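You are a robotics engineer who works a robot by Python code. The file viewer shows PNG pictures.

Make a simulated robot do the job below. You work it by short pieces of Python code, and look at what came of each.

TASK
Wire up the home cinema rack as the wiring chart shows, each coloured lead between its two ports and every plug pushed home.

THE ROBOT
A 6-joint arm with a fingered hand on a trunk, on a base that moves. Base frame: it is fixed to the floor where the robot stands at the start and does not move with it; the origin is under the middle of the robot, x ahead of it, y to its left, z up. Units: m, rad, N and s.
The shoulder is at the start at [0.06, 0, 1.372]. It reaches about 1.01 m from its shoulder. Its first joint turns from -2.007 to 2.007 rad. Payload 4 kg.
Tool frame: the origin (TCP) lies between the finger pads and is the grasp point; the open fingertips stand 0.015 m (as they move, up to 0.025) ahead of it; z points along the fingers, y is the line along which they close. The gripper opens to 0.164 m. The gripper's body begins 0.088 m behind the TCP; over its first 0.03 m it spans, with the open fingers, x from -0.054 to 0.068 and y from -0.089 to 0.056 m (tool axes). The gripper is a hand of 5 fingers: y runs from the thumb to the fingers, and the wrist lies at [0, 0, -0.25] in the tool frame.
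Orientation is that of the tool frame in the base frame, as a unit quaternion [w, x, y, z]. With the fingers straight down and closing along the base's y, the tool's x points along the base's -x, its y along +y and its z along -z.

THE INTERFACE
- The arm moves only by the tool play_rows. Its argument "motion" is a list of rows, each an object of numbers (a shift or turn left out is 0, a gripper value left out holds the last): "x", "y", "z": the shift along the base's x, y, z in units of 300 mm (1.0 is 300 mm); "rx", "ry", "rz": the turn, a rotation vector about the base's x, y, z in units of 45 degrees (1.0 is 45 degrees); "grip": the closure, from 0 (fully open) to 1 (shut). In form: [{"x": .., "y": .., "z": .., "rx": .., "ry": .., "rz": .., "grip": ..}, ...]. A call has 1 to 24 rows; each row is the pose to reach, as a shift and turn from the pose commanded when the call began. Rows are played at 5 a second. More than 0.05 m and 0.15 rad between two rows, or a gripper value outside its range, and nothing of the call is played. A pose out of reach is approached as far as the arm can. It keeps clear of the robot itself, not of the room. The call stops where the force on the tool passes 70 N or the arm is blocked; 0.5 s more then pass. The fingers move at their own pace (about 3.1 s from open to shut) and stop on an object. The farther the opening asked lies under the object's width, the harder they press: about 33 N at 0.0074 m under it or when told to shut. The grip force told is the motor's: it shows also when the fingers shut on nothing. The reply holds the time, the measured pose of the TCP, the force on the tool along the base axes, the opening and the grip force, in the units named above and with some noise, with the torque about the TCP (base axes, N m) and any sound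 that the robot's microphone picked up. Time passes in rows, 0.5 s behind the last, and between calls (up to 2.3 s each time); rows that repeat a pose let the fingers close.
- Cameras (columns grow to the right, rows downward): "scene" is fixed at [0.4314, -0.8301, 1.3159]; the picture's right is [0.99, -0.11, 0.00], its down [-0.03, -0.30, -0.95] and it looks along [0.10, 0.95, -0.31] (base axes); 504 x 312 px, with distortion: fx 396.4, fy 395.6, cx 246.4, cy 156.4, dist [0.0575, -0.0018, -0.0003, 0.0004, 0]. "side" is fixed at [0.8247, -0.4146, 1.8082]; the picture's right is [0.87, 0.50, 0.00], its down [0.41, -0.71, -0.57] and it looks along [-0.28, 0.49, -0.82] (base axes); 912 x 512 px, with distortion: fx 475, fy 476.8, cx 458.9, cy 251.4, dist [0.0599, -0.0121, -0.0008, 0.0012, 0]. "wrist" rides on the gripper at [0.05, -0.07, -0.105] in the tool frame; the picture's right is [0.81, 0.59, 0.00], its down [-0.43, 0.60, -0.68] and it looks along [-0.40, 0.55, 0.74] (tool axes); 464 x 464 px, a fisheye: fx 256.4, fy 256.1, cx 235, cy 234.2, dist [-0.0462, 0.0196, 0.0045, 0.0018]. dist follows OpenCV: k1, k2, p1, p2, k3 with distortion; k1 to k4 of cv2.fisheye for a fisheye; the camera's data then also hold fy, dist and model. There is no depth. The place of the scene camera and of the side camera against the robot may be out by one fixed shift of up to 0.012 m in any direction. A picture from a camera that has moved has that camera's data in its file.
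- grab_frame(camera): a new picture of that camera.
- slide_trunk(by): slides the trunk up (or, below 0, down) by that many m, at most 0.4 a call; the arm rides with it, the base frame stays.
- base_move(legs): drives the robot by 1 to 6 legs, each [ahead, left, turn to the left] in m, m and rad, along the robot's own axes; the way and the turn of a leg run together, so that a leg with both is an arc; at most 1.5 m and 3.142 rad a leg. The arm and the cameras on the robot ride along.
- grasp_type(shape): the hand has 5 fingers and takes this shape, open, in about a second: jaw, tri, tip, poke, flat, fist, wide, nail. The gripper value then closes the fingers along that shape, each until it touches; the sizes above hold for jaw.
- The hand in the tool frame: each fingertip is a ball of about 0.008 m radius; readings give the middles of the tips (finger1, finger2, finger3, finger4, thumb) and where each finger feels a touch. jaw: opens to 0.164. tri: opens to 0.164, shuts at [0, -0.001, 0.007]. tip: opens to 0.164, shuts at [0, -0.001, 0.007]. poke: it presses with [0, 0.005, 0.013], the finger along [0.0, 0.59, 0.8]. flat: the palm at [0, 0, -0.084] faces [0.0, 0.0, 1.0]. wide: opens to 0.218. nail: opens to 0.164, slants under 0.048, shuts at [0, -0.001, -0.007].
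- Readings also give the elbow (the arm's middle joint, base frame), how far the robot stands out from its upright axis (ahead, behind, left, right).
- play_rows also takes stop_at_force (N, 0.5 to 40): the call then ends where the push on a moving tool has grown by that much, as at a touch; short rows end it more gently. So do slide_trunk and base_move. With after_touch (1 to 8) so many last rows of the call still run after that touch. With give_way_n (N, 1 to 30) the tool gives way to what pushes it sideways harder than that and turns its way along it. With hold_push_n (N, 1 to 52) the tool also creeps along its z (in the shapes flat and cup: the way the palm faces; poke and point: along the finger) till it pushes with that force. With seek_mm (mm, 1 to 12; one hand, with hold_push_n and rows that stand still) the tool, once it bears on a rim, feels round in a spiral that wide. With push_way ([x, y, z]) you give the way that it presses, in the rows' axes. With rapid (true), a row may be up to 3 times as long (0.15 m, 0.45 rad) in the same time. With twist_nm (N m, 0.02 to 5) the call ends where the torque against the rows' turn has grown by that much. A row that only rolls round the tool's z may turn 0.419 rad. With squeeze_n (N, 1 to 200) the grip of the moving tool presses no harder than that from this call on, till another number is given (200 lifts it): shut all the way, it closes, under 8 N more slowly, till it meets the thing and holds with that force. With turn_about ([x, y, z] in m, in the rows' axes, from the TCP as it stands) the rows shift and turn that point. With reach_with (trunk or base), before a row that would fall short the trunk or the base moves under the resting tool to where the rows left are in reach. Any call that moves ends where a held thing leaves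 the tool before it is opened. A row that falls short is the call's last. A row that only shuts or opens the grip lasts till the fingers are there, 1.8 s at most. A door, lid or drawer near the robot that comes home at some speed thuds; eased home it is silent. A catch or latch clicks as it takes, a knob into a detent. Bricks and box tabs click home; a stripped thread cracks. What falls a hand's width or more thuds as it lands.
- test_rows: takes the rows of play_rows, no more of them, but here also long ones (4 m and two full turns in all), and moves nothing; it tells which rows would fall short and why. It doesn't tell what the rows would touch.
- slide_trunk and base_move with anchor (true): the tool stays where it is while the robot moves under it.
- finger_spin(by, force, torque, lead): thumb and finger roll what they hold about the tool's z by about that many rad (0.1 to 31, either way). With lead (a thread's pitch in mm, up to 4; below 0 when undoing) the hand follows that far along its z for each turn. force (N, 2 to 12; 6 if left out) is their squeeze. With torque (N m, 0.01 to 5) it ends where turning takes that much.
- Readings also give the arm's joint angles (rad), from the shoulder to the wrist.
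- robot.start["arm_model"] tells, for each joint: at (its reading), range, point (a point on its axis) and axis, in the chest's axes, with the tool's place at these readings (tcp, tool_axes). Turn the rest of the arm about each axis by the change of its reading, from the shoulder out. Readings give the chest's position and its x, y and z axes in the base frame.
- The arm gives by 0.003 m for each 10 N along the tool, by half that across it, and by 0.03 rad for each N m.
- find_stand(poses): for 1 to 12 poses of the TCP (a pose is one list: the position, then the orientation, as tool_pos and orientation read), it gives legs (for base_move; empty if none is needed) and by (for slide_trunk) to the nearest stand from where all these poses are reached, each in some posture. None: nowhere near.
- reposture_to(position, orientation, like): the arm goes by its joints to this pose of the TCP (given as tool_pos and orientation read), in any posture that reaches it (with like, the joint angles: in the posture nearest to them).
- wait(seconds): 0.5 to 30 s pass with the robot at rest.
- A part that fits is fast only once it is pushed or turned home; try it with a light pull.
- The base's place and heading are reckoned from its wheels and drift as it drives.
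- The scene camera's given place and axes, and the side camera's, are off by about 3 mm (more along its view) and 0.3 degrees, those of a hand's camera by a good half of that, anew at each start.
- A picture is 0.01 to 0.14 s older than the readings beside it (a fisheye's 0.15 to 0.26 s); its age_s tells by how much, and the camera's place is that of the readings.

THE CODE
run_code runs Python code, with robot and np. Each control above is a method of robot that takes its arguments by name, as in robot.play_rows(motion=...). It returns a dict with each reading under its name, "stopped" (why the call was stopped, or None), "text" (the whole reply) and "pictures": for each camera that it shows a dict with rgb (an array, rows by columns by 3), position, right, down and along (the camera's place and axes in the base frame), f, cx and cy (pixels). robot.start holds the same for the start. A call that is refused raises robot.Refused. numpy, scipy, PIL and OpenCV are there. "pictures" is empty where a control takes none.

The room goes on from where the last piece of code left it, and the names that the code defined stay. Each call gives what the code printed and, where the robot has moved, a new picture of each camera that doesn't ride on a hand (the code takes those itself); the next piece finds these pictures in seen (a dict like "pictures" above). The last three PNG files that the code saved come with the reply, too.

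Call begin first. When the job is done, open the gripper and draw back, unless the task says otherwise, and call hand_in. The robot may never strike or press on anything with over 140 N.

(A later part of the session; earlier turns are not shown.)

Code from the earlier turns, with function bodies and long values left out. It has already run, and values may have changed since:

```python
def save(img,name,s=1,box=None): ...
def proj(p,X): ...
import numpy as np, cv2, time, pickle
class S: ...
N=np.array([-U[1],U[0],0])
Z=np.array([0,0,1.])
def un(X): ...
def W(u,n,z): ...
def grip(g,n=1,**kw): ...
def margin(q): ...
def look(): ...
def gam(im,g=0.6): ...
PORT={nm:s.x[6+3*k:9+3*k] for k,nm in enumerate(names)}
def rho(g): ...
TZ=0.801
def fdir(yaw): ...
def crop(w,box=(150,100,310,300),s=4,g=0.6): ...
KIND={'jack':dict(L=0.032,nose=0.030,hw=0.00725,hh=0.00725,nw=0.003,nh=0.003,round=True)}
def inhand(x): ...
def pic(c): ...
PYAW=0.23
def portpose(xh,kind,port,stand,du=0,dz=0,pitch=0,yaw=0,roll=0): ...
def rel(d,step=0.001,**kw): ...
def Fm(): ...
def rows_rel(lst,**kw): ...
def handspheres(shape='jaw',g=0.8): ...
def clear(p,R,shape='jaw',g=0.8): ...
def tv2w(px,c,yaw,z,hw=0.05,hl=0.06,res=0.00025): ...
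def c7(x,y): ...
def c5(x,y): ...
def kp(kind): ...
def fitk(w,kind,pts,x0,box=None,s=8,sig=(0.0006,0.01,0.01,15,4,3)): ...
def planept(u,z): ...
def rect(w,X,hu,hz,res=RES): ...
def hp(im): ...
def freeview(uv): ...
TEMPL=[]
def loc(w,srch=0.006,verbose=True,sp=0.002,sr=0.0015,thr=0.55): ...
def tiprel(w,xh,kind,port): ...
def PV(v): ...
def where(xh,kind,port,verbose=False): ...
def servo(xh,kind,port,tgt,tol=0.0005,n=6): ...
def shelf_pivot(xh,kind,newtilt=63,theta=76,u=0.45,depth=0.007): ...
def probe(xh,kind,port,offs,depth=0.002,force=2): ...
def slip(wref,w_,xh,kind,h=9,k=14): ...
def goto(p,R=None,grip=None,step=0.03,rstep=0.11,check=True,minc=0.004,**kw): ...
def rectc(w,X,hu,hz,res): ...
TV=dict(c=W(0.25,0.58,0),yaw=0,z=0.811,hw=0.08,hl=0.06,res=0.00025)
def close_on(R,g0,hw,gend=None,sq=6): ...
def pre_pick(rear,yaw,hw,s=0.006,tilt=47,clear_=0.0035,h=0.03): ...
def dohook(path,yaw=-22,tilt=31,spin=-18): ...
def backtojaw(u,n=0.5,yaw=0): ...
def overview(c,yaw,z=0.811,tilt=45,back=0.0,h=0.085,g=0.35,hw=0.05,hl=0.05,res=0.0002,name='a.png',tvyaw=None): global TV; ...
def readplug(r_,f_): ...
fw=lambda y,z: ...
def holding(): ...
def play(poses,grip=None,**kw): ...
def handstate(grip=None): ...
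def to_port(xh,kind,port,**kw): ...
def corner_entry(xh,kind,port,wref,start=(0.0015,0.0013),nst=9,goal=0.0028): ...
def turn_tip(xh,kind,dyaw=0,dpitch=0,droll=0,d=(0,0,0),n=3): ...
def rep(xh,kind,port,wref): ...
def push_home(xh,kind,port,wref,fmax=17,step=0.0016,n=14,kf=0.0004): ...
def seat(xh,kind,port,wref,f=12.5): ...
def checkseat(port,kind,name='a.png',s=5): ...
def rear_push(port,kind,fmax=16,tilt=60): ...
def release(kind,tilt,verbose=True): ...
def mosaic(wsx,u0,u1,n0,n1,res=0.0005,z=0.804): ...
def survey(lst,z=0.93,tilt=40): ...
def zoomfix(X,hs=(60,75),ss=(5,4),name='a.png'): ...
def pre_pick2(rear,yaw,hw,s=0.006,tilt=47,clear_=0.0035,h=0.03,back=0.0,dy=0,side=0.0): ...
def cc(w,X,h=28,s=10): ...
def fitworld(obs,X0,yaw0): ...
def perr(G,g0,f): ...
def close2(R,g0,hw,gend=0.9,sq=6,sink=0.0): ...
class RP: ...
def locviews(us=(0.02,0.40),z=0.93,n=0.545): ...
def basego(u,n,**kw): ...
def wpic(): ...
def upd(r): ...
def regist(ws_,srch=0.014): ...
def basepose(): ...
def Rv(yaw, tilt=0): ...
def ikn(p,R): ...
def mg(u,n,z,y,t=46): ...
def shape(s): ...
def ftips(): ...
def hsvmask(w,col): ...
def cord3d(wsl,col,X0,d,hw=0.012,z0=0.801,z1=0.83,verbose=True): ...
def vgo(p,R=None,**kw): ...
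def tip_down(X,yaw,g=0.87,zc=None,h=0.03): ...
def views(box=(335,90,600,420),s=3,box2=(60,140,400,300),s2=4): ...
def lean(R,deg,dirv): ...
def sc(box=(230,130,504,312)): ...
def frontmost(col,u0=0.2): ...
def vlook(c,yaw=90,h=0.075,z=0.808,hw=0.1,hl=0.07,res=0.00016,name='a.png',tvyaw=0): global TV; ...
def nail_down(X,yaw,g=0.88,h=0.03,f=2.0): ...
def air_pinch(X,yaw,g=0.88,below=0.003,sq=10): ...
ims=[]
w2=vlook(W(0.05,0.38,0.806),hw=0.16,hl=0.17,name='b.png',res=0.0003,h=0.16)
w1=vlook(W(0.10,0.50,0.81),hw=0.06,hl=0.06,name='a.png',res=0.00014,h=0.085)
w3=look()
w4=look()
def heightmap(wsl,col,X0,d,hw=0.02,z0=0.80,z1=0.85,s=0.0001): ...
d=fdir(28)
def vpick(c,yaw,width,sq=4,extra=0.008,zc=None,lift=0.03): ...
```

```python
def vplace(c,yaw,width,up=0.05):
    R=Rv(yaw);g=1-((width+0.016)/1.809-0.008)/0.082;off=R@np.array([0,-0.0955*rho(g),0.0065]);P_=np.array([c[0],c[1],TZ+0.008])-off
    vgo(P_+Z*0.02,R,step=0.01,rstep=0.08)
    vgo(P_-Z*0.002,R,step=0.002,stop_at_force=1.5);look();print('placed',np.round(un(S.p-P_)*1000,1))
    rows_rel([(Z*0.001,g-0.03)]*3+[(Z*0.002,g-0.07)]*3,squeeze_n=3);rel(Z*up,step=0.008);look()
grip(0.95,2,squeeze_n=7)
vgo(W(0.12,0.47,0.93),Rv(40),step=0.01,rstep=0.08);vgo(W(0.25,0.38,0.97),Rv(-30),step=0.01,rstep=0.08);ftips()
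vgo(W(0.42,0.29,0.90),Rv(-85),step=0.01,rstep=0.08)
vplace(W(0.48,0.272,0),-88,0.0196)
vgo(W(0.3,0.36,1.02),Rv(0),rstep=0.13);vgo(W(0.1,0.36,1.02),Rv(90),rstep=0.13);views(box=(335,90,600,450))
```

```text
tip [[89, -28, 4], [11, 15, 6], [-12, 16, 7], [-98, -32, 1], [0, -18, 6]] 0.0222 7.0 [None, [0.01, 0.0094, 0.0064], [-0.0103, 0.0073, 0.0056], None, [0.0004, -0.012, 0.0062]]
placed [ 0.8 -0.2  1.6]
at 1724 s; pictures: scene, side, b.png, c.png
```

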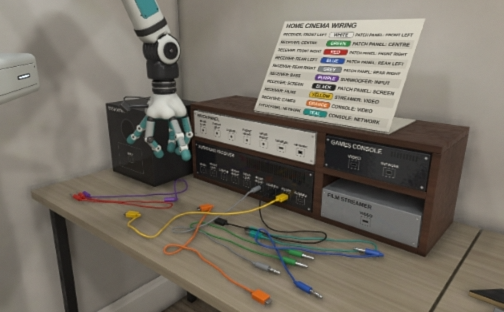

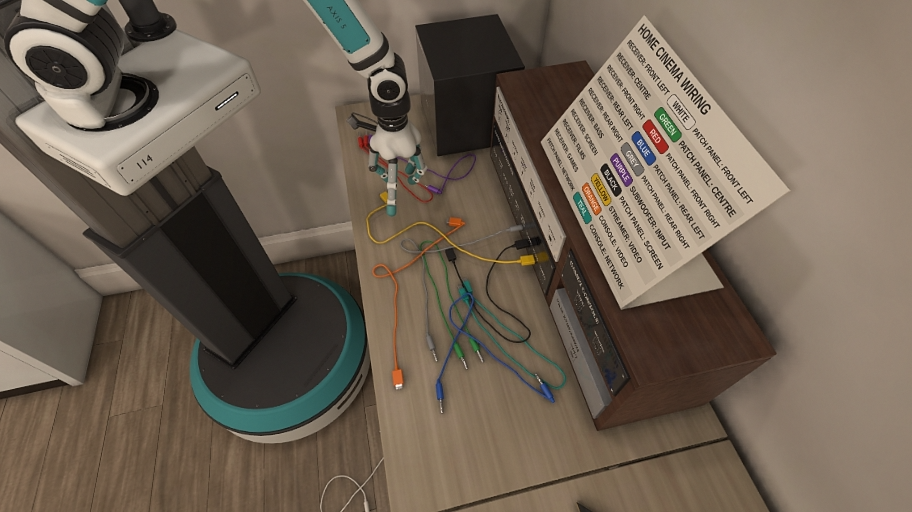

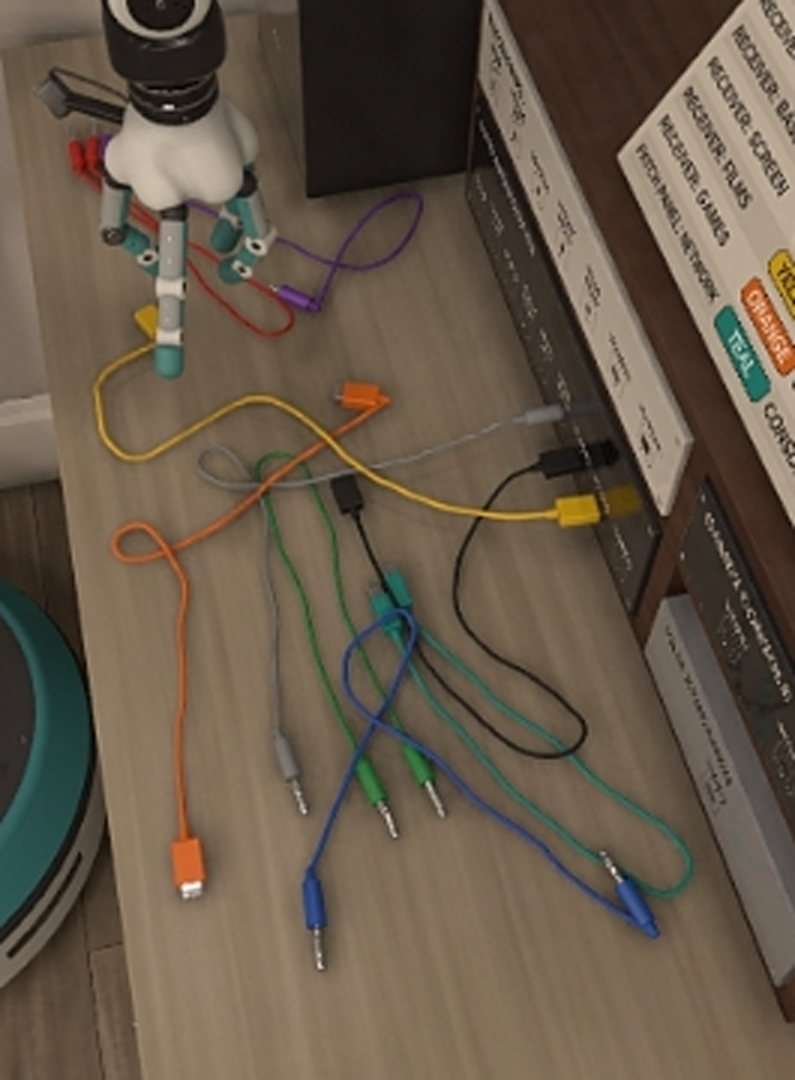

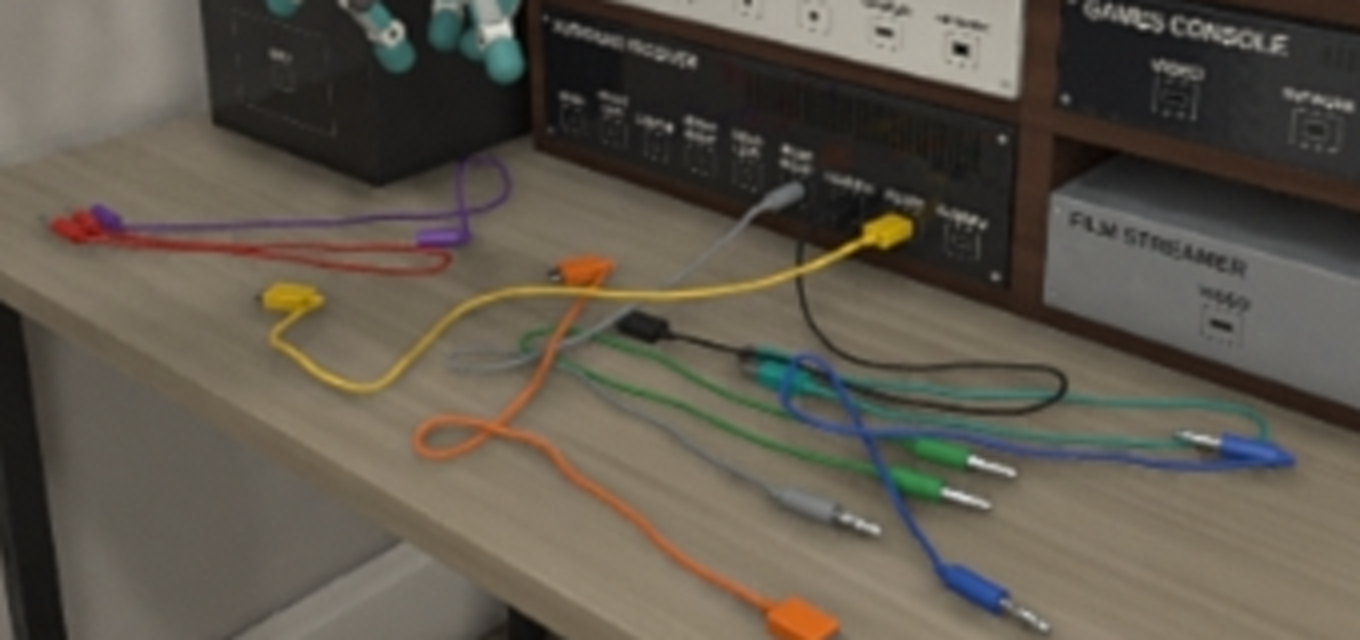

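```python
import inspect, types
g=globals()
out=[]
for k,v in list(g.items()):
    if isinstance(v,types.FunctionType):
        try: sig=str(inspect.signature(v))
        except Exception as e: sig='?'
        sig=sig.replace('\n',' ')
        out.append(k+sig[:150])
print('\n'.join(out))
print(vars(S).keys())
```

```text
save(img, name, s=1, box=None)
least_squares(fun, x0, jac='2-point', bounds=(-inf, inf), method='trf', ftol=1e-08, xtol=1e-08, gtol=1e-08, x_scale=None, loss='linear', f_scale=1.0, diff_step=Non
Kof(p)
Rof(p)
ray(p, uv)
proj(p, X)
tri(obs)
onz(p, uv, z)
onplane(p, uv, X0, n)
sc(box=(230, 130, 504, 312))
A(x, y)
B(x, y)
fk(q, chest_p=None, chest_R=None, full=False)
q2R(q)
R2q(R)
upd(r)
ik(p, R, q0, cp=None, cR=None, bounded=True)
wpic()
pic(c)
rowsfor(poses, p0, R0, grip=None)
interp(p0, R0, p1, R1, step, rstep)
un(X)
W(u, n, z)
Rz(a)
Rtool(yaw, tilt=60, spin=0, roll=0)
pathq(poses, q0=None)
play(poses, grip=None, **kw)
goto(p, R=None, grip=None, step=0.03, rstep=0.11, check=True, minc=0.004, **kw)
grip(g, n=1, **kw)
st()
C(x, y, box=(110, 60), s=4)
iks(p, R, cp=None, cR=None)
margin(q)
best(p, R, cp, cR)
jgo(q1, step=0.04, rstep=0.13, grip=None, dry=False)
look()
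ortho(w, n0, u0, u1, z0, z1, res=0.0005)
gam(im, g=0.6)
corr(w, dr, dt, ep=array([0., 0., 0.]), er=array([0., 0., 0.]))
rho(g)
pinch_t(g, spin=-72)
ptool(X, R, g)
fdir(yaw)
yawof(v)
topview(w, c, yaw, z, hw=0.05, hl=0.06, res=0.00025, grid=0.01, g=0.7)
tips()
mark(w, Xs, box=(130, 100, 340, 330), s=3, g=0.6, col=(255, 0, 0))
tipsf()
solve(p, R, branch=1)
g_of_lat(lat)
tipfloor(tilt)
settle_to(p, R, tol=0.0006, n=3, grip=None)
pick(rear, yaw, hw, s=0.006, tilt=48, ghold=0.88, clear_=0.0035, gap=0.001, pre=0.002, verbose=True)
crop(w, box=(150, 100, 310, 300), s=4, g=0.6)
fcrop(cam, X, h=40, s=8, g=0.7)
circ(s, r, n=24)
boxw(s0, s1, hw, hh, dz=0)
wire(kind, view=None)
overlay(im, w, box, s, kind, Xp, Rp, col=(255, 0, 255))
Rplug(yaw, pitch=0, roll=0)
inhand(x)
plugworld(x, tp, tR)
fithand(obs, x0, sig=(0.001, 0.01, 0.01, 20, 6, 6))
c4(x, y, box=(150, 100, 310, 300), s=4)
patch(w, X, e1, e2, h, res)
match(w, cam, X, e1, e2, h=0.022, srch=0.02, res=0.0005, blur=3)
toolfor(xh, Xrear, Rp)
portpose(xh, kind, port, stand, du=0, dz=0, pitch=0, yaw=0, roll=0)
drawport(im, w, box, s, port, col=(0, 255, 0))
show(w, xh, kind, port=None, box=(200, 150, 280, 270), s=7, cams=('side',), name='a.png', g=0.6)
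tipinfo(xh, kind, port)
toolfromcam(wr)
rel(d, step=0.001, **kw)
Fm()
rows_rel(lst, **kw)
drag(c, yaw, h, c2, dyaw, g=0.9, tilt=45, force=3, lift=0.04)
hook(path, R, lift=0.04, step=0.006)
handspheres(shape='jaw', g=0.8)
clear(p, R, shape='jaw', g=0.8)
tv2w(px, c, yaw, z, hw=0.05, hl=0.06, res=0.00025)
kp(kind)
pivot_pose(xh, kind, theta, n, z, u=0.45)
c7(x, y)
pre_pick(rear, yaw, hw, s=0.006, tilt=47, clear_=0.0035, h=0.03)
c5(x, y)
fitk(w, kind, pts, x0, box=None, s=8, sig=(0.0006, 0.01, 0.01, 15, 4, 3))
planept(u, z)
rect(w, X, hu, hz, res=0.0004)
hp(im)
freeview(uv)
loc(w, srch=0.006, verbose=True, sp=0.002, sr=0.0015, thr=0.55)
tiprel(w, xh, kind, port)
PV(v)
where(xh, kind, port, verbose=False)
servo(xh, kind, port, tgt, tol=0.0005, n=6)
shelf_pivot(xh, kind, newtilt=63, theta=76, u=0.45, depth=0.007)
to_port(xh, kind, port, **kw)
probe(xh, kind, port, offs, depth=0.002, force=2)
slip(wref, w_, xh, kind, h=9, k=14)
handstate(grip=None)
rectc(w, X, hu, hz, res)
close_on(R, g0, hw, gend=None, sq=6)
overview(c, yaw, z=0.811, tilt=45, back=0.0, h=0.085, g=0.35, hw=0.05, hl=0.05, res=0.0002, name='a.png', tvyaw=None)
_play(poses, grip=None, **kw)
dohook(path, yaw=-22, tilt=31, spin=-18)
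backtojaw(u, n=0.5, yaw=0)
readplug(r_, f_)
fw(y, z)
holding()
corner_entry(xh, kind, port, wref, start=(0.0015, 0.0013), nst=9, goal=0.0028)
turn_tip(xh, kind, dyaw=0, dpitch=0, droll=0, d=(0, 0, 0), n=3)
rep(xh, kind, port, wref)
push_home(xh, kind, port, wref, fmax=17, step=0.0016, n=14, kf=0.0004)
seat(xh, kind, port, wref, f=12.5)
release(kind, tilt, verbose=True)
checkseat(port, kind, name='a.png', s=5)
rear_push(port, kind, fmax=16, tilt=60)
mosaic(wsx, u0, u1, n0, n1, res=0.0005, z=0.804)
survey(lst, z=0.93, tilt=40)
zoomfix(X, hs=(60, 75), ss=(5, 4), name='a.png')
mg(u, n, z, y, t=46)
pre_pick2(rear, yaw, hw, s=0.006, tilt=47, clear_=0.0035, h=0.03, back=0.0, dy=0, side=0.0)
cc(w, X, h=28, s=10)
fitworld(obs, X0, yaw0)
perr(G, g0, f)
close2(R, g0, hw, gend=0.9, sq=6, sink=0.0)
locviews(us=(0.02, 0.4), z=0.93, n=0.545)
regist(ws_, srch=0.014)
basepose()
basego(u, n, **kw)
Rv(yaw, tilt=0)
ikn(p, R)
shape(s)
ftips()
hsvmask(w, col)
cord3d(wsl, col, X0, d, hw=0.012, z0=0.801, z1=0.83, verbose=True)
vgo(p, R=None, **kw)
tip_down(X, yaw, g=0.87, zc=None, h=0.03)
views(box=(335, 90, 600, 420), s=3, box2=(60, 140, 400, 300), s2=4)
lean(R, deg, dirv)
frontmost(col, u0=0.2)
vlook(c, yaw=90, h=0.075, z=0.808, hw=0.1, hl=0.07, res=0.00016, name='a.png', tvyaw=0)
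nail_down(X, yaw, g=0.88, h=0.03, f=2.0)
air_pinch(X, yaw, g=0.88, below=0.003, sq=10)
heightmap(wsl, col, X0, d, hw=0.02, z0=0.8, z1=0.85, s=0.0001)
vpick(c, yaw, width, sq=4, extra=0.008, zc=None, lift=0.03)
vplace(c, yaw, width, up=0.05)
dict_keys(['__module__', '__firstlineno__', '__static_attributes__', '__dict__', '__weakref__', '__doc__', 'r', 'p', 'R', 'q', 'cp', 'cR', 'fc', 'w', 'wpre', 'wl', 'g', 'port', 'wmid', 'GR', 'Gt', 'w0', 'w1'])
at 1724 s; pictures: none, as the robot has not moved
```

```python
a=pic('side');save(a['rgb'],'a.png',2)
views()
print(S.r['text'])
```

```text
time: 1723.8
tool_pos: [0.3306, 0.1762, 1.0198]
orientation: [0.001, 0.396, 0.918, 0.001]
force: [1.1, 0.8, -0.1]
moment: [-0.01, 0.01, 0.02]
opening: 0.0353
grip_force: 0.0
shape: tip
fingertips: [[0.1108, -0.0361, -0.0088], [0.0142, 0.0209, 0.0061], [-0.0148, 0.0207, 0.0059], [-0.1117, -0.0355, -0.0105], [-0.0003, -0.026, 0.0062]]
joint angles: [-0.689, 0.689, 0.0, 2.007, 0.003, 0.442, -0.066]
elbow: [0.1703, 0.0422, 1.6164]
joints allow a turn about the tool's z of: [2.967, -2.967]
trunk travel left (down, up): [-0.9, 0.09]
robot x, y, heading: [-0.087, -0.1202, 0.004]
stands out: [0.488, 0.349, 0.366, 0.308]
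chest position: [-0.0865, -0.1192, 1.3711]
chest axes: [[1.0, 0.002, -0.0011], [-0.002, 1.0, -0.0022], [0.001, 0.0022, 1.0]]
at 1724 s; pictures: a.png, b.png, c.png
```

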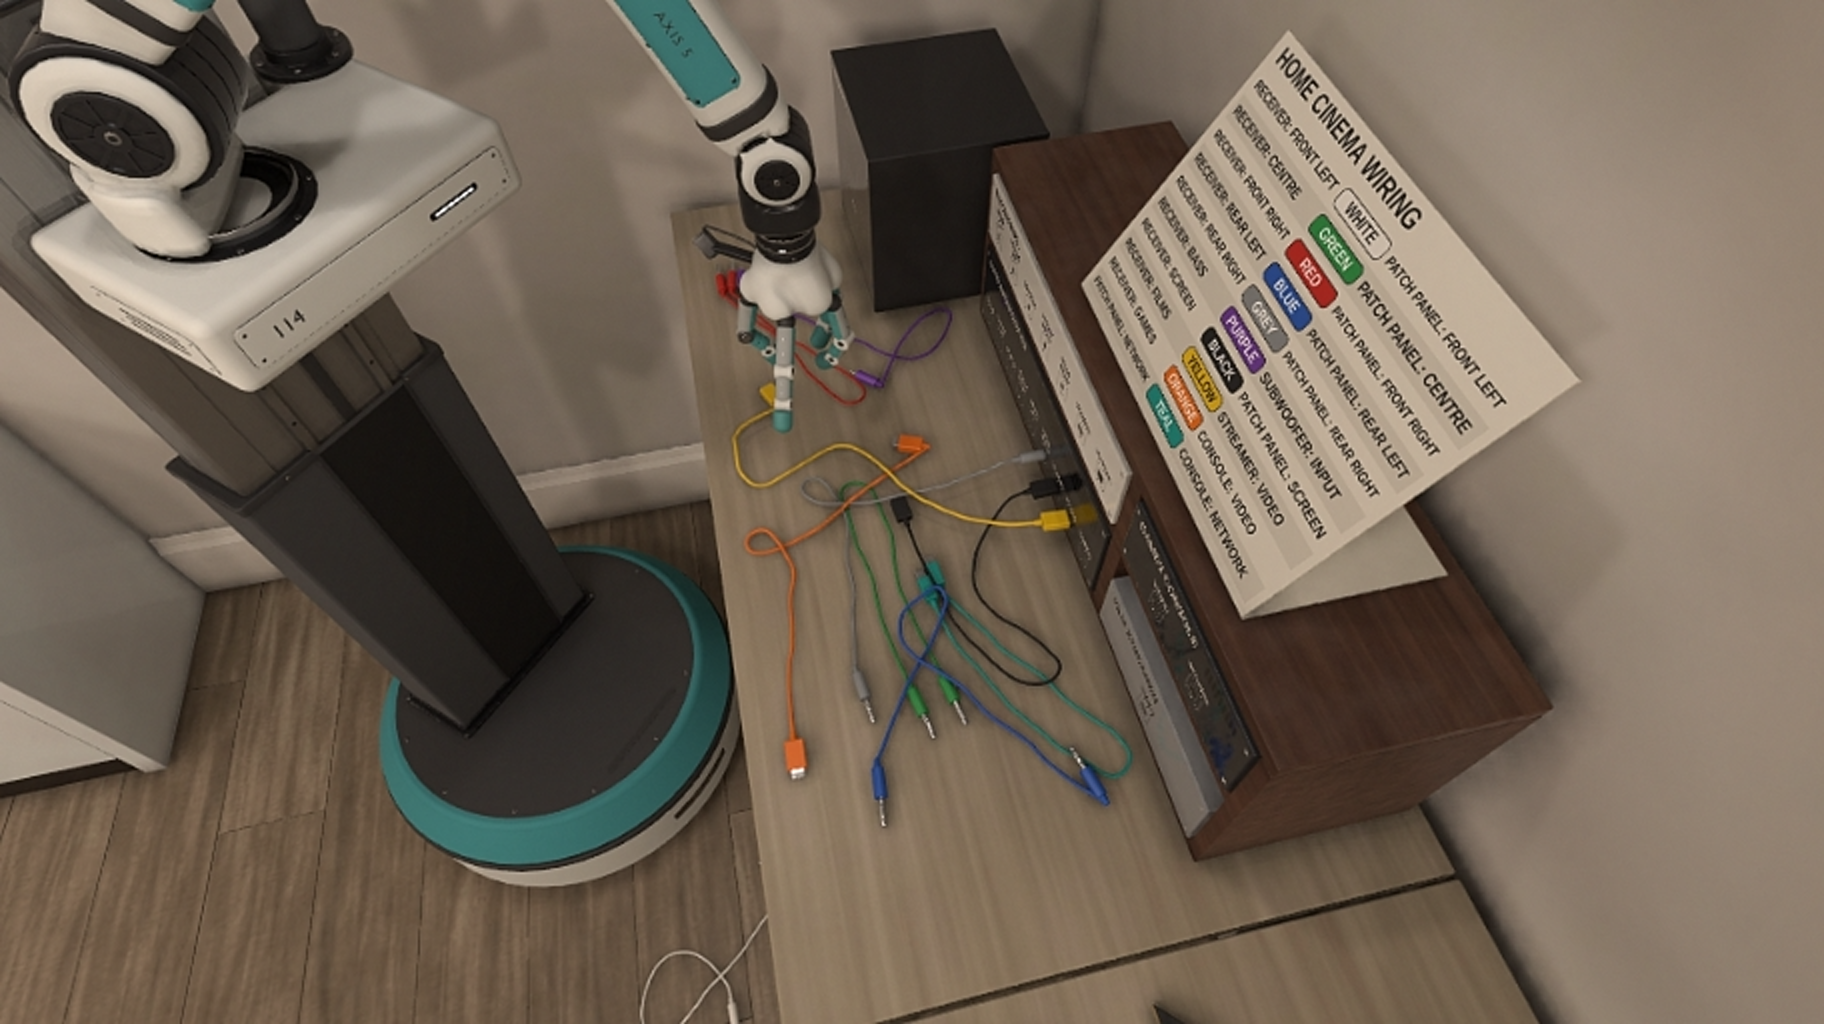

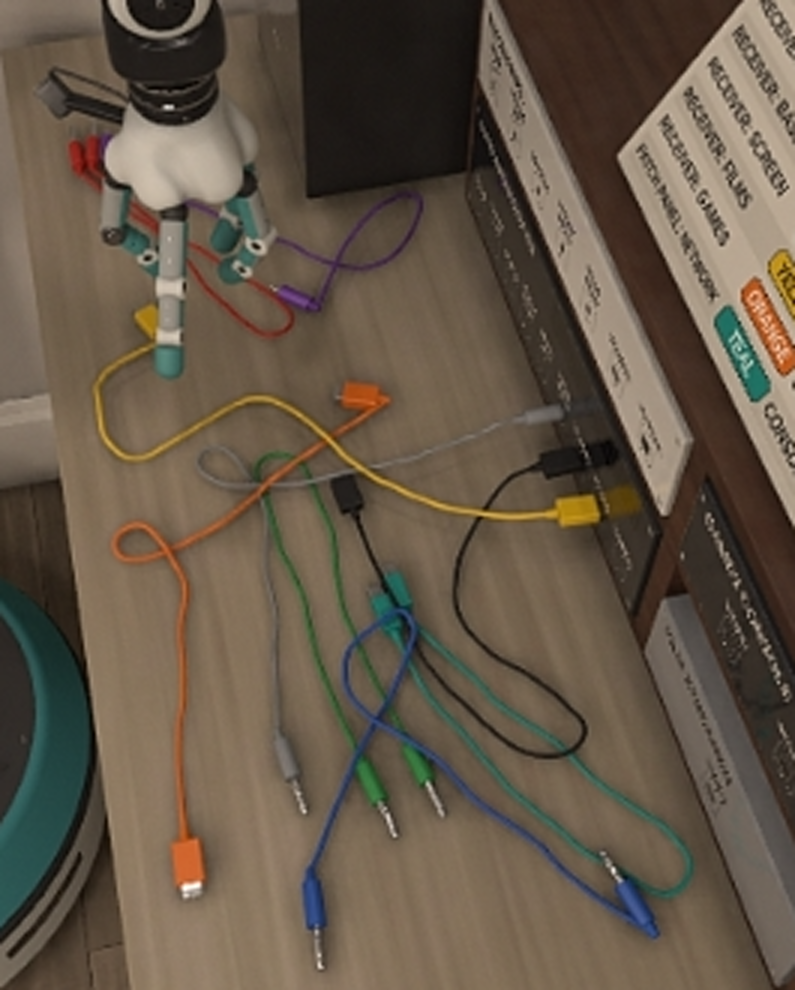

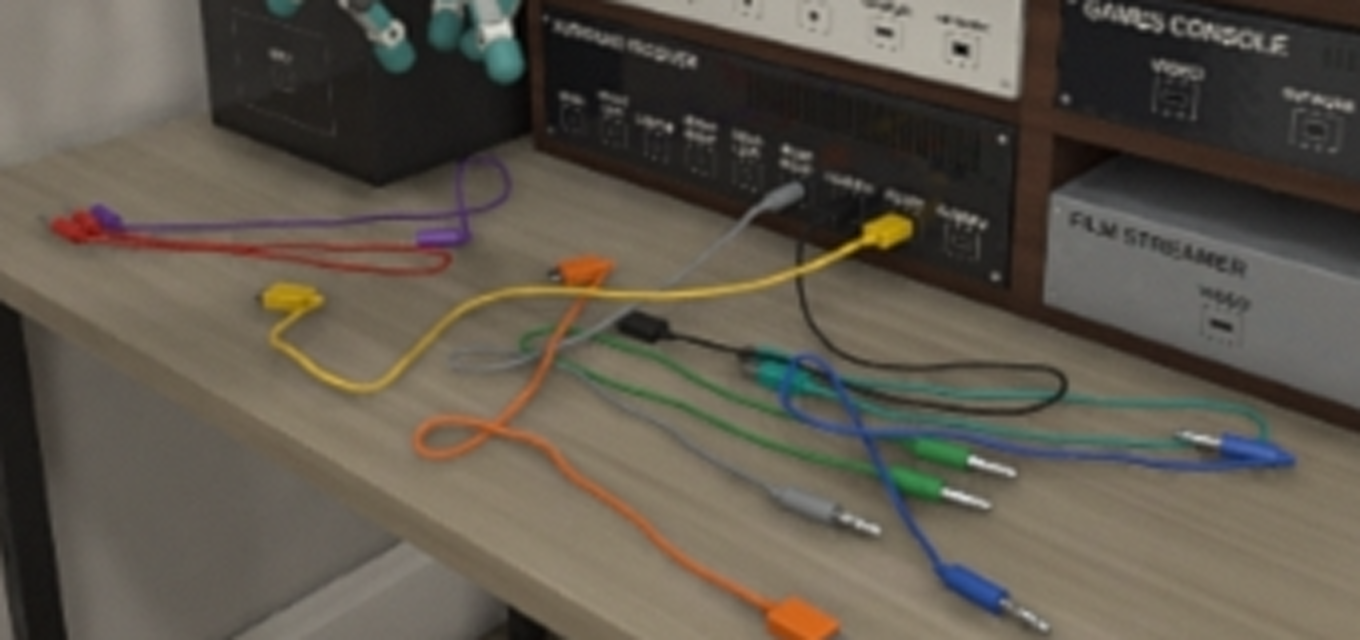

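```python
w=vlook(W(-0.03,0.32,0),yaw=113,hw=0.07,hl=0.06,res=0.00016)
for u,n in [(0.55,0.55),(0.62,0.5),(0.66,0.45),(0.66,0.38),(0.6,0.58)]:
    print(u,n,[(y,None if ikn(W(u,n,0.83),Rv(y)) is None else round(margin(ikn(W(u,n,0.83),Rv(y))),2)) for y in (-90,-45,0,45,90)])
```

```text
0.55 0.55 [(-90, None), (-45, None), (0, None), (45, None), (90, None)]
0.62 0.5 [(-90, None), (-45, None), (0, None), (45, None), (90, None)]
0.66 0.45 [(-90, None), (-45, None), (0, None), (45, None), (90, None)]
0.66 0.38 [(-90, None), (-45, None), (0, None), (45, None), (90, None)]
0.6 0.58 [(-90, None), (-45, None), (0, None), (45, None), (90, None)]
at 1727 s; pictures: scene, side, a.png
```

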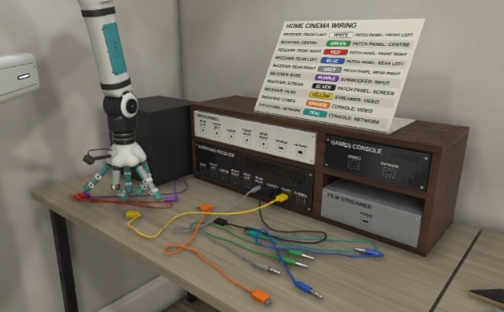

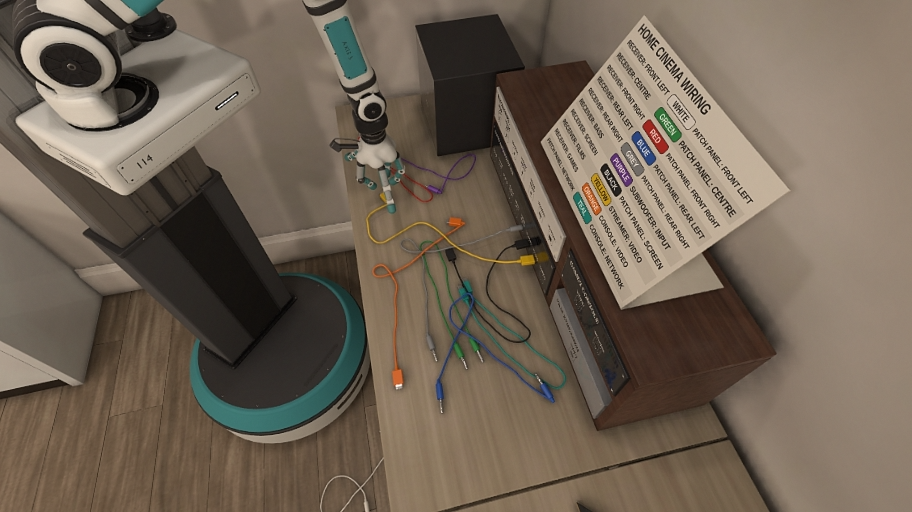

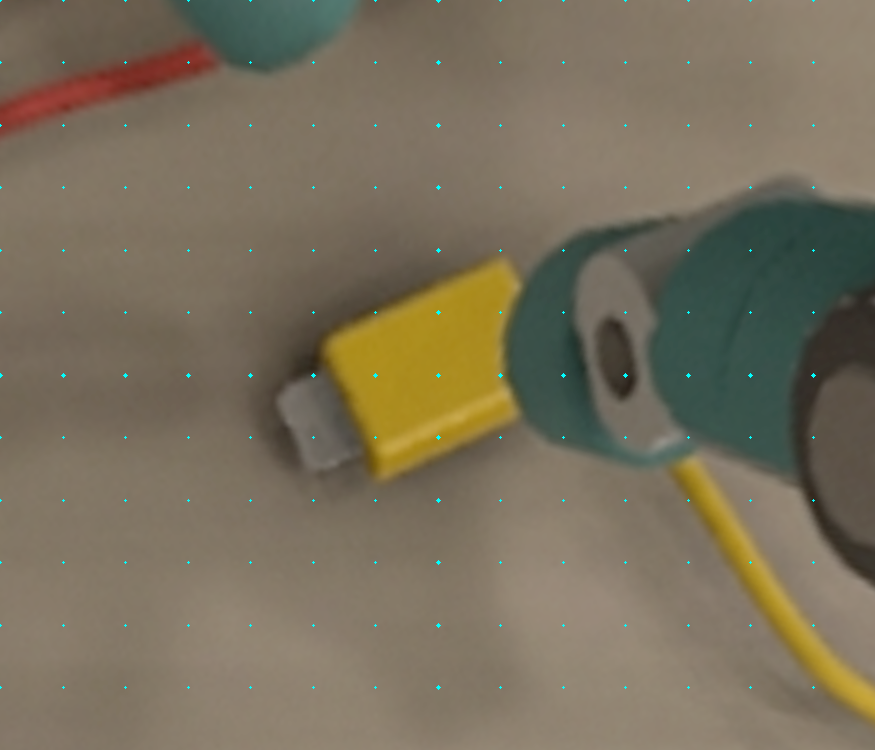

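```python
grip(0.2,1);grip(0.2,1)
vgo(W(-0.03,0.33,0.98),Rv(90));w1=look()
vgo(W(-0.2,0.30,0.98),Rv(90));w2=look()
save(np.hstack([gam(w1['rgb'],0.7),gam(w2['rgb'],0.7)]),'a.png',2)
for u,n in [(-0.3,0.3),(-0.2,0.3),(-0.1,0.3),(0,0.3),(0.1,0.3),(-0.1,0.42),(0,0.45),(0.2,0.3),(0.4,0.3)]:
    print(u,n,[(y,mg(u,n,0.812,y)) for y in (-120,-90,-60,-30,0,30,60,90,120)])
```

```text
-0.3 0.3 [(-120, -9), (-90, -9), (-60, 0.17), (-30, 0.13), (0, 0.18), (30, 0.36), (60, 0.58), (90, 0.66), (120, 0.51)]
-0.2 0.3 [(-120, -0.19), (-90, 0.14), (-60, 0.27), (-30, 0.24), (0, 0.33), (30, 0.39), (60, 0.49), (90, 0.62), (120, 0.49)]
-0.1 0.3 [(-120, 0.12), (-90, 0.35), (-60, 0.4), (-30, 0.39), (0, 0.37), (30, 0.28), (60, 0.49), (90, 0.61), (120, 0.47)]
0 0.3 [(-120, 0.28), (-90, 0.5), (-60, 0.58), (-30, 0.48), (0, 0.22), (30, 0.3), (60, 0.55), (90, 0.59), (120, 0.42)]
0.1 0.3 [(-120, 0.39), (-90, 0.58), (-60, 0.58), (-30, 0.34), (0, 0.19), (30, 0.42), (60, 0.61), (90, 0.53), (120, 0.33)]
-0.1 0.42 [(-120, -9), (-90, 0.13), (-60, 0.5), (-30, 0.59), (0, 0.59), (30, 0.57), (60, 0.66), (90, 0.55), (120, 0.21)]
0 0.45 [(-120, -9), (-90, 0.27), (-60, 0.59), (-30, 0.66), (0, 0.58), (30, 0.62), (60, 0.66), (90, 0.44), (120, -0.01)]
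0.2 0.3 [(-120, 0.46), (-90, 0.61), (-60, 0.51), (-30, 0.27), (0, 0.31), (30, 0.55), (60, 0.59), (90, 0.41), (120, 0.18)]
0.4 0.3 [(-120, 0.51), (-90, 0.64), (-60, 0.54), (-30, 0.5), (0, 0.62), (30, 0.58), (60, 0.31), (90, -0.13), (120, -9)]
at 1735 s; pictures: scene, side, a.png
```

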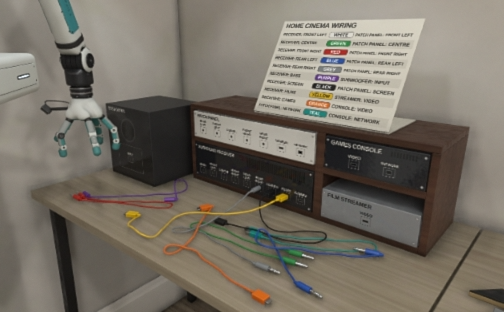

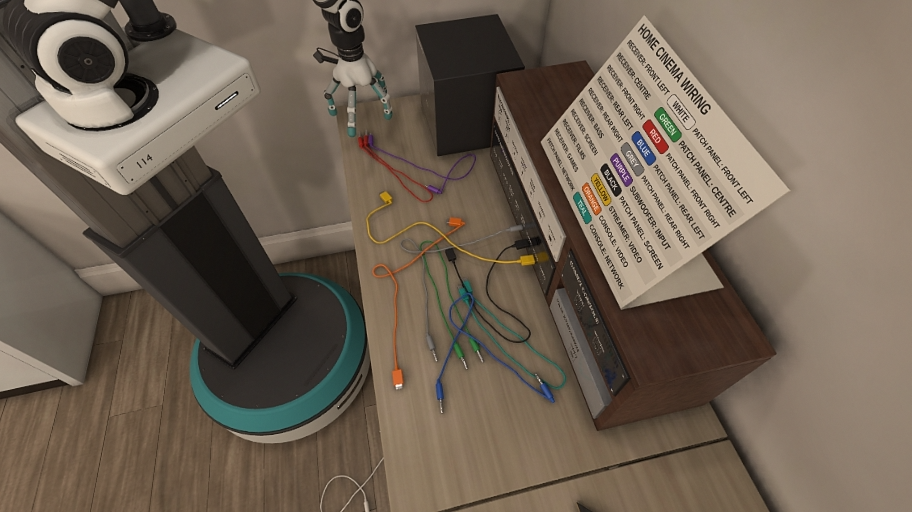

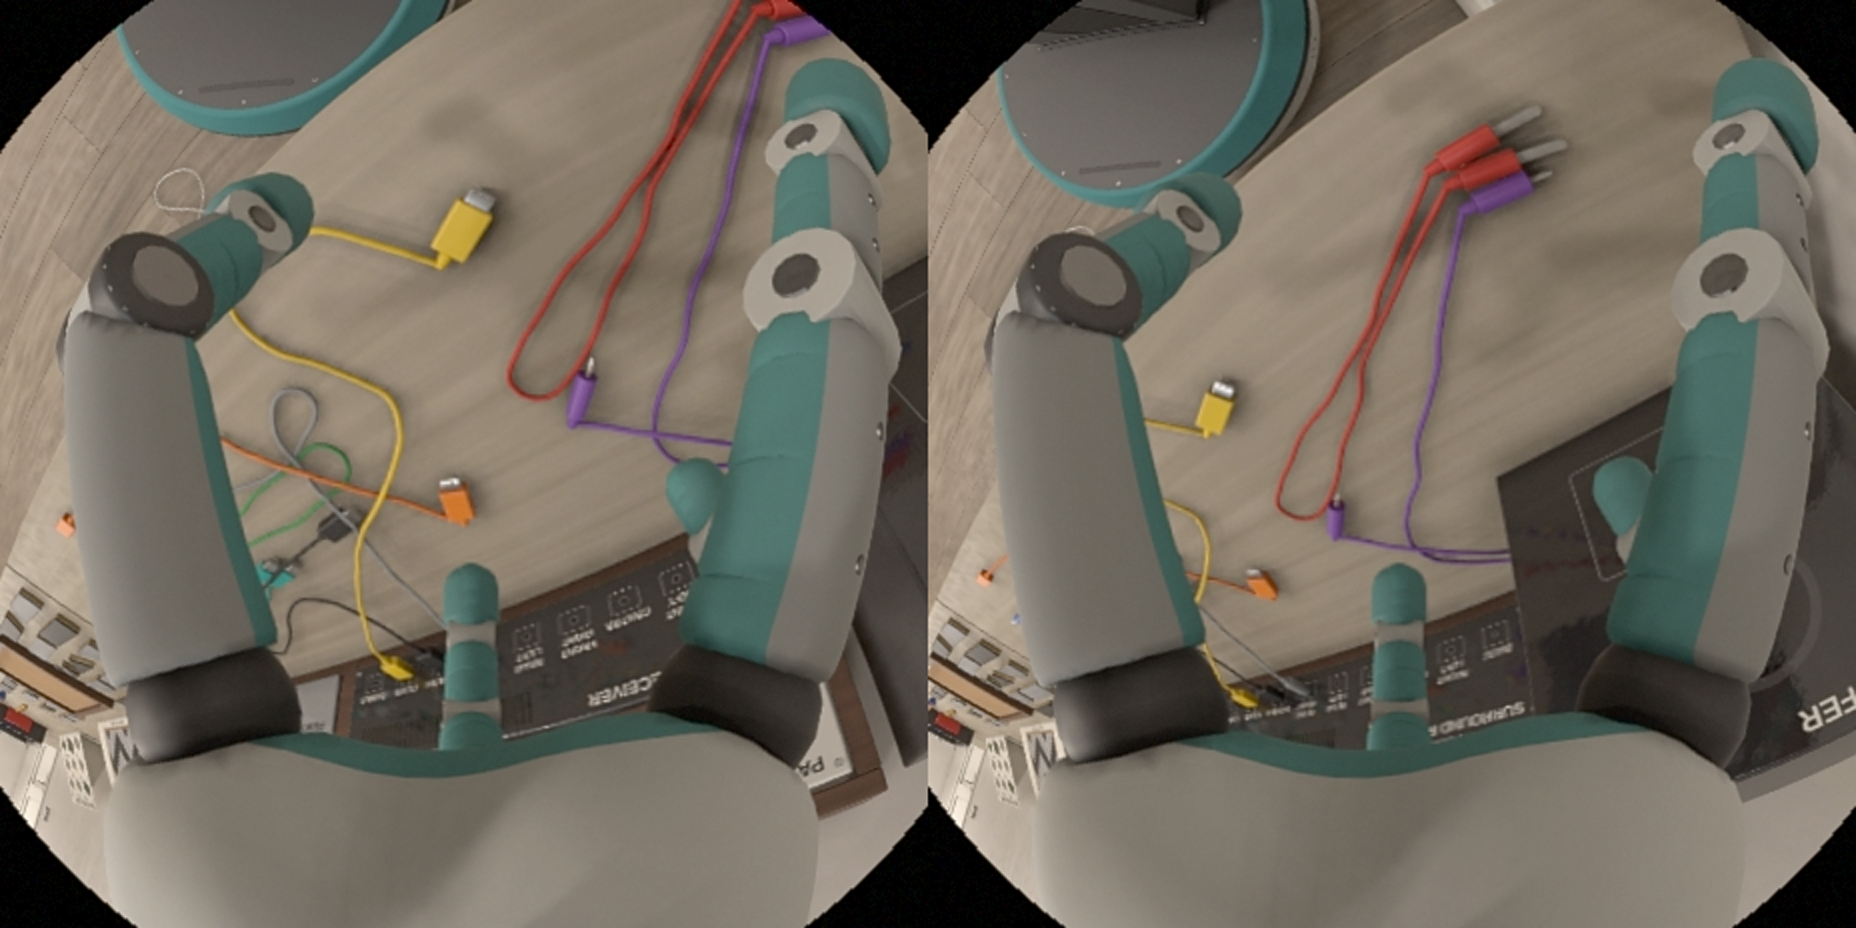

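```python
save(mosaic([w1,w2],-0.42,0.2,0.2,0.64,res=0.0005),'a.png')
xh0=[0,0.016,0,48,0,0]
for yw in (0,5,10,15):
    p,R=portpose(xh0,'jack','R_BASS',-0.015,yaw=yw)
    print(yw,un(p),{k:round(v,3) for k,v in clear(p,R,'curl').items()},{k:round(v,3) for k,v in clear(p,R,'jaw',0.55).items()})
p,R=portpose(xh0,'jack','R_BASS',-0.015)
print('cam',un(p+R@np.array([0.05,-0.07,-0.105])))
import dis
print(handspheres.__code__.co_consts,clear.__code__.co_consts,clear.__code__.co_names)
print(PORT.keys(),PYAW,[t[0] for t in TEMPL])
```

```text
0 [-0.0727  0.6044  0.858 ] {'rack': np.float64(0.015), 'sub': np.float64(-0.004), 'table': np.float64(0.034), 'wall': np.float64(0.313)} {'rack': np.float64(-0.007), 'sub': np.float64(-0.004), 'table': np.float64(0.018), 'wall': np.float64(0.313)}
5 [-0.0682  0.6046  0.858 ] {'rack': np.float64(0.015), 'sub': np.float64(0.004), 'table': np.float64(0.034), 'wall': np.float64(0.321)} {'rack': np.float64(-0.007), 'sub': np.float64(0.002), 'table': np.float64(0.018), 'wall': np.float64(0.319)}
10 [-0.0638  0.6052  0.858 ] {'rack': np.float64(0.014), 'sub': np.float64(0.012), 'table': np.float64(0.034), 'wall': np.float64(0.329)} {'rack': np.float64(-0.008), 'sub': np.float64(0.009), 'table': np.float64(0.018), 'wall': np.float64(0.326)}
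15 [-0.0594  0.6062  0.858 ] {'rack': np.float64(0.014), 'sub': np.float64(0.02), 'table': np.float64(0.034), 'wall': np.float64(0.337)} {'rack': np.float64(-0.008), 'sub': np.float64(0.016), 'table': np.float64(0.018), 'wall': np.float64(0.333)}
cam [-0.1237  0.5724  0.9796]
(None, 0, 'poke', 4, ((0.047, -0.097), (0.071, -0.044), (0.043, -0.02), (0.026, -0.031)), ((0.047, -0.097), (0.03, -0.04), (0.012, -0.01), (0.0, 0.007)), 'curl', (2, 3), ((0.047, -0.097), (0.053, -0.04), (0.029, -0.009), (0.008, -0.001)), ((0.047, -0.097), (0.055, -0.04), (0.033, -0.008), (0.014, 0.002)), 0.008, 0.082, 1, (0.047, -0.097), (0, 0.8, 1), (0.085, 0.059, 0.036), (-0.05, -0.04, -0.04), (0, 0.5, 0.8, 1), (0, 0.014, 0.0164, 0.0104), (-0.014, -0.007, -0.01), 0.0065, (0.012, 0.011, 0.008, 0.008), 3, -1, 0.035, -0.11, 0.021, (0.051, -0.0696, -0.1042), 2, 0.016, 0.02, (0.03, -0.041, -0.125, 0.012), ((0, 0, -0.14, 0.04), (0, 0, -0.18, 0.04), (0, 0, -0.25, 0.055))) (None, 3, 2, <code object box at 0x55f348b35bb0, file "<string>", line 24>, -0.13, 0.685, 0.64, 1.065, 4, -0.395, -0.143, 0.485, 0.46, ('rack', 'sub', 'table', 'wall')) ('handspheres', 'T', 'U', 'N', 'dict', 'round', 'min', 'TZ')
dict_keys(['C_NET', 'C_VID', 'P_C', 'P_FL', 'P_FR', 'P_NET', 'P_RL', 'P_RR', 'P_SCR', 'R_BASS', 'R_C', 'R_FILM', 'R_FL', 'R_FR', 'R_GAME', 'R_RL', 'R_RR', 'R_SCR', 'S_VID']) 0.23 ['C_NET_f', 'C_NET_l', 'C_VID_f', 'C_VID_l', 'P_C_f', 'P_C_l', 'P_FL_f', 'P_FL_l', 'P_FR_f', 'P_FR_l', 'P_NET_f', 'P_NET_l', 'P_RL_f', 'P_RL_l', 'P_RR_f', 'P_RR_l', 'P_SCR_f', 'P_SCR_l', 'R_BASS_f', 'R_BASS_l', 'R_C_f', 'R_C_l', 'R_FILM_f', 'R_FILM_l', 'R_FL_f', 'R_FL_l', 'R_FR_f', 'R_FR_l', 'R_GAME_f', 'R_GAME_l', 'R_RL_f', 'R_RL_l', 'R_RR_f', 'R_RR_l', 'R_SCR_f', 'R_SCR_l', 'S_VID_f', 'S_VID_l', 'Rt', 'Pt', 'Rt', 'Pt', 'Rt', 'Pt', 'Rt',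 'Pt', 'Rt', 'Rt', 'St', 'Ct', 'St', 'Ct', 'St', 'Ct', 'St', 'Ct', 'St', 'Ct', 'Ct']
at 1735 s; pictures: a.png
```

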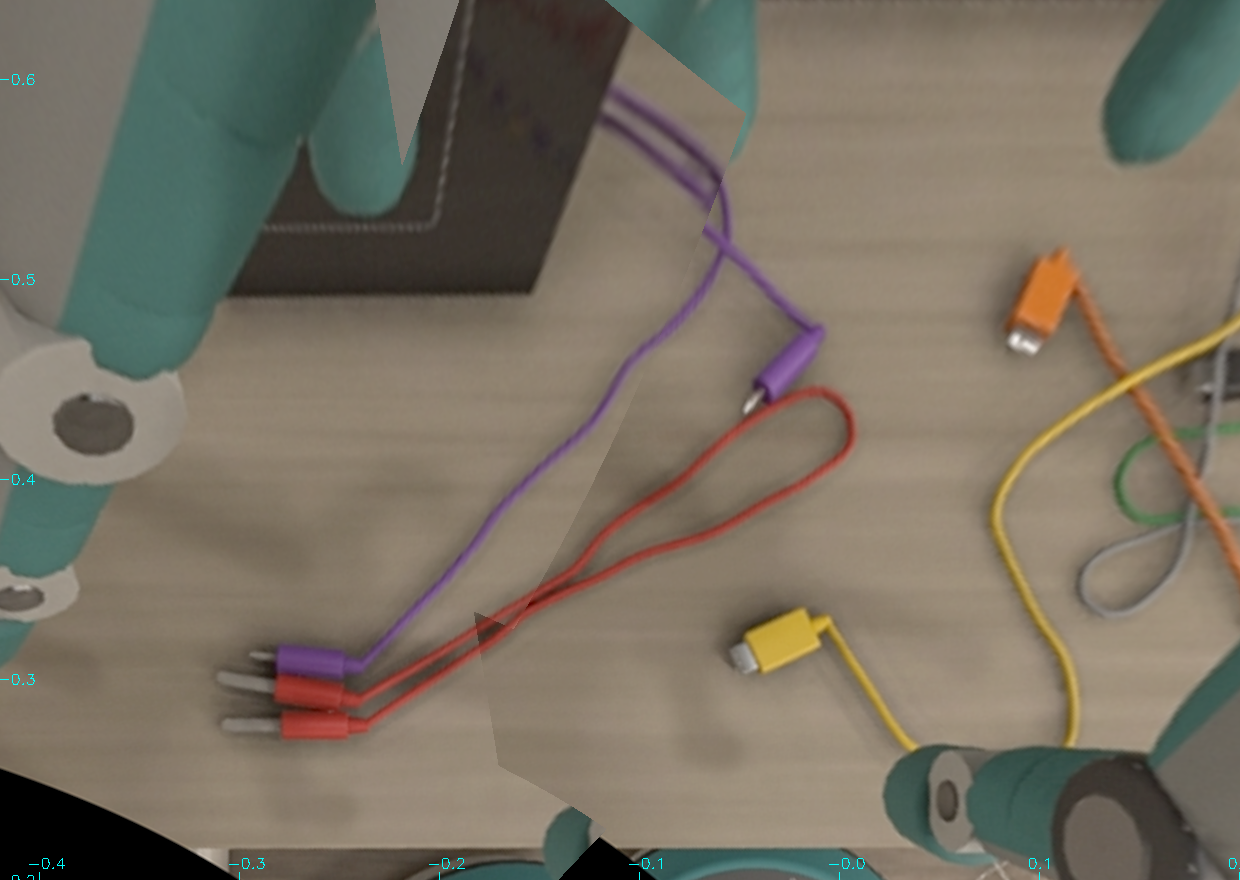

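```python
grip(0.6,1);grip(0.6,1)
w=vlook(W(-0.262,0.297,0),yaw=90,hw=0.07,hl=0.05,res=0.00014)
print({k:round(v,3) for k,v in clear(S.p,S.R,'jaw',0.0).items()})
```

```text
{'rack': np.float64(0.272), 'sub': np.float64(0.106), 'table': np.float64(0.06), 'wall': np.float64(0.105)}
at 1739 s; pictures: scene, side, a.png
```

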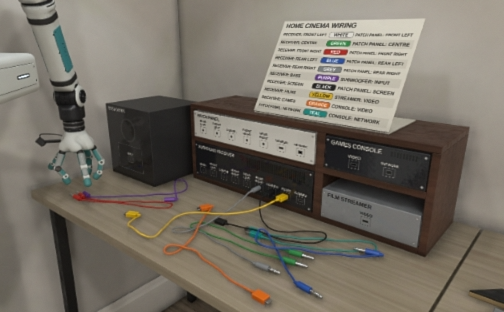

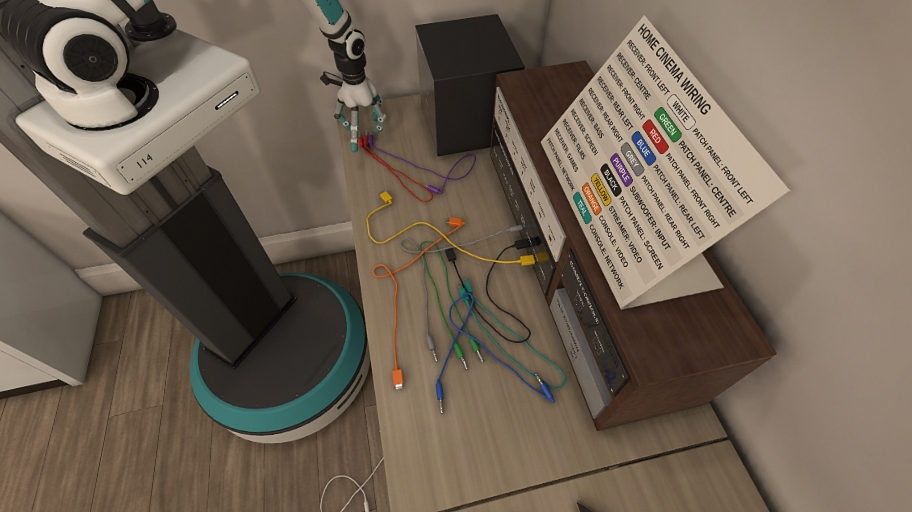

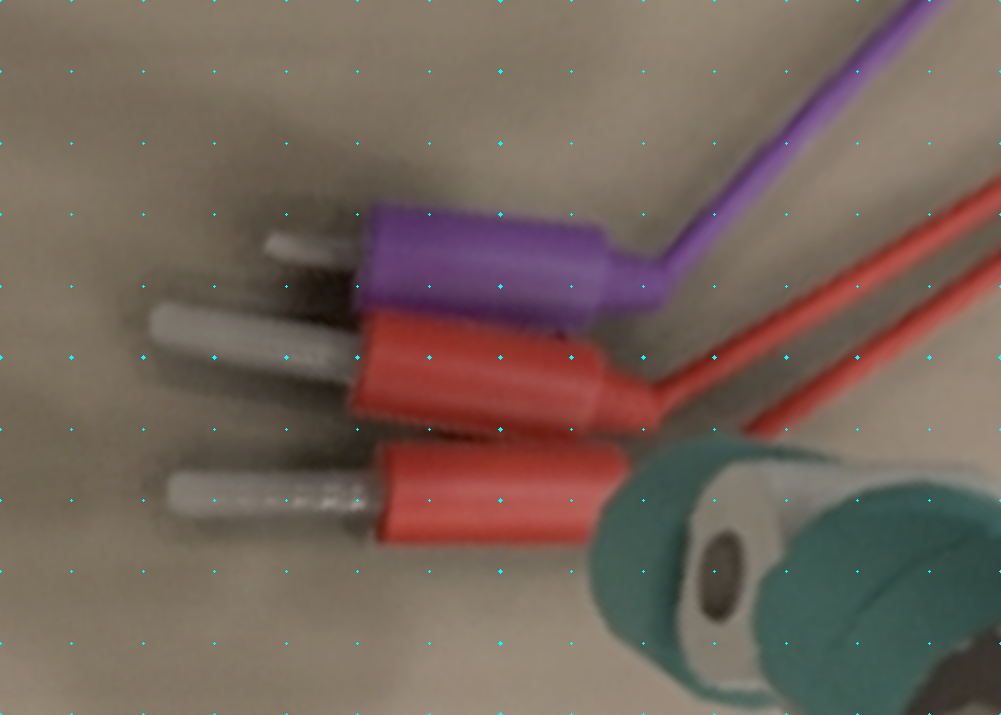

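```python
KIND['mini']=dict(L=0.032,nose=0.014,hw=0.00725,hh=0.00725,nw=0.00175,nh=0.00175,round=True)
c=tv2w((483,268),**TV);print(un(c))
vpick(c+N*0.0105,84.5,0.0145,lift=0.02)
```

```text
[-0.2644  0.3095  0.808 ]
down err [-2.8  0.1 11.8] [0.2 0.2 0.6]
tip [[111, -36, -9], [13, 16, 7], [-13, 18, 7], [-112, -37, -10], [0, -22, 7]] 0.0258 0.1 [None, None, None, None, [-0.0004, -0.0206, 0.0134]]
tip [[97, -33, 0], [8, 10, 5], [-6, 10, 5], [-103, -33, -3], [0, -11, 4]] 0.015 3.9 [None, None, None, None, [-0.0006, -0.0107, 0.0138]]
[0.1 0.  0.1]
tip [[109, -36, -9], [7, 9, 4], [-7, 9, 6], [-109, -36, -8], [-1, -10, 6]] 0.0084 0.1 None
at 1758 s; pictures: scene, side, a.png
```

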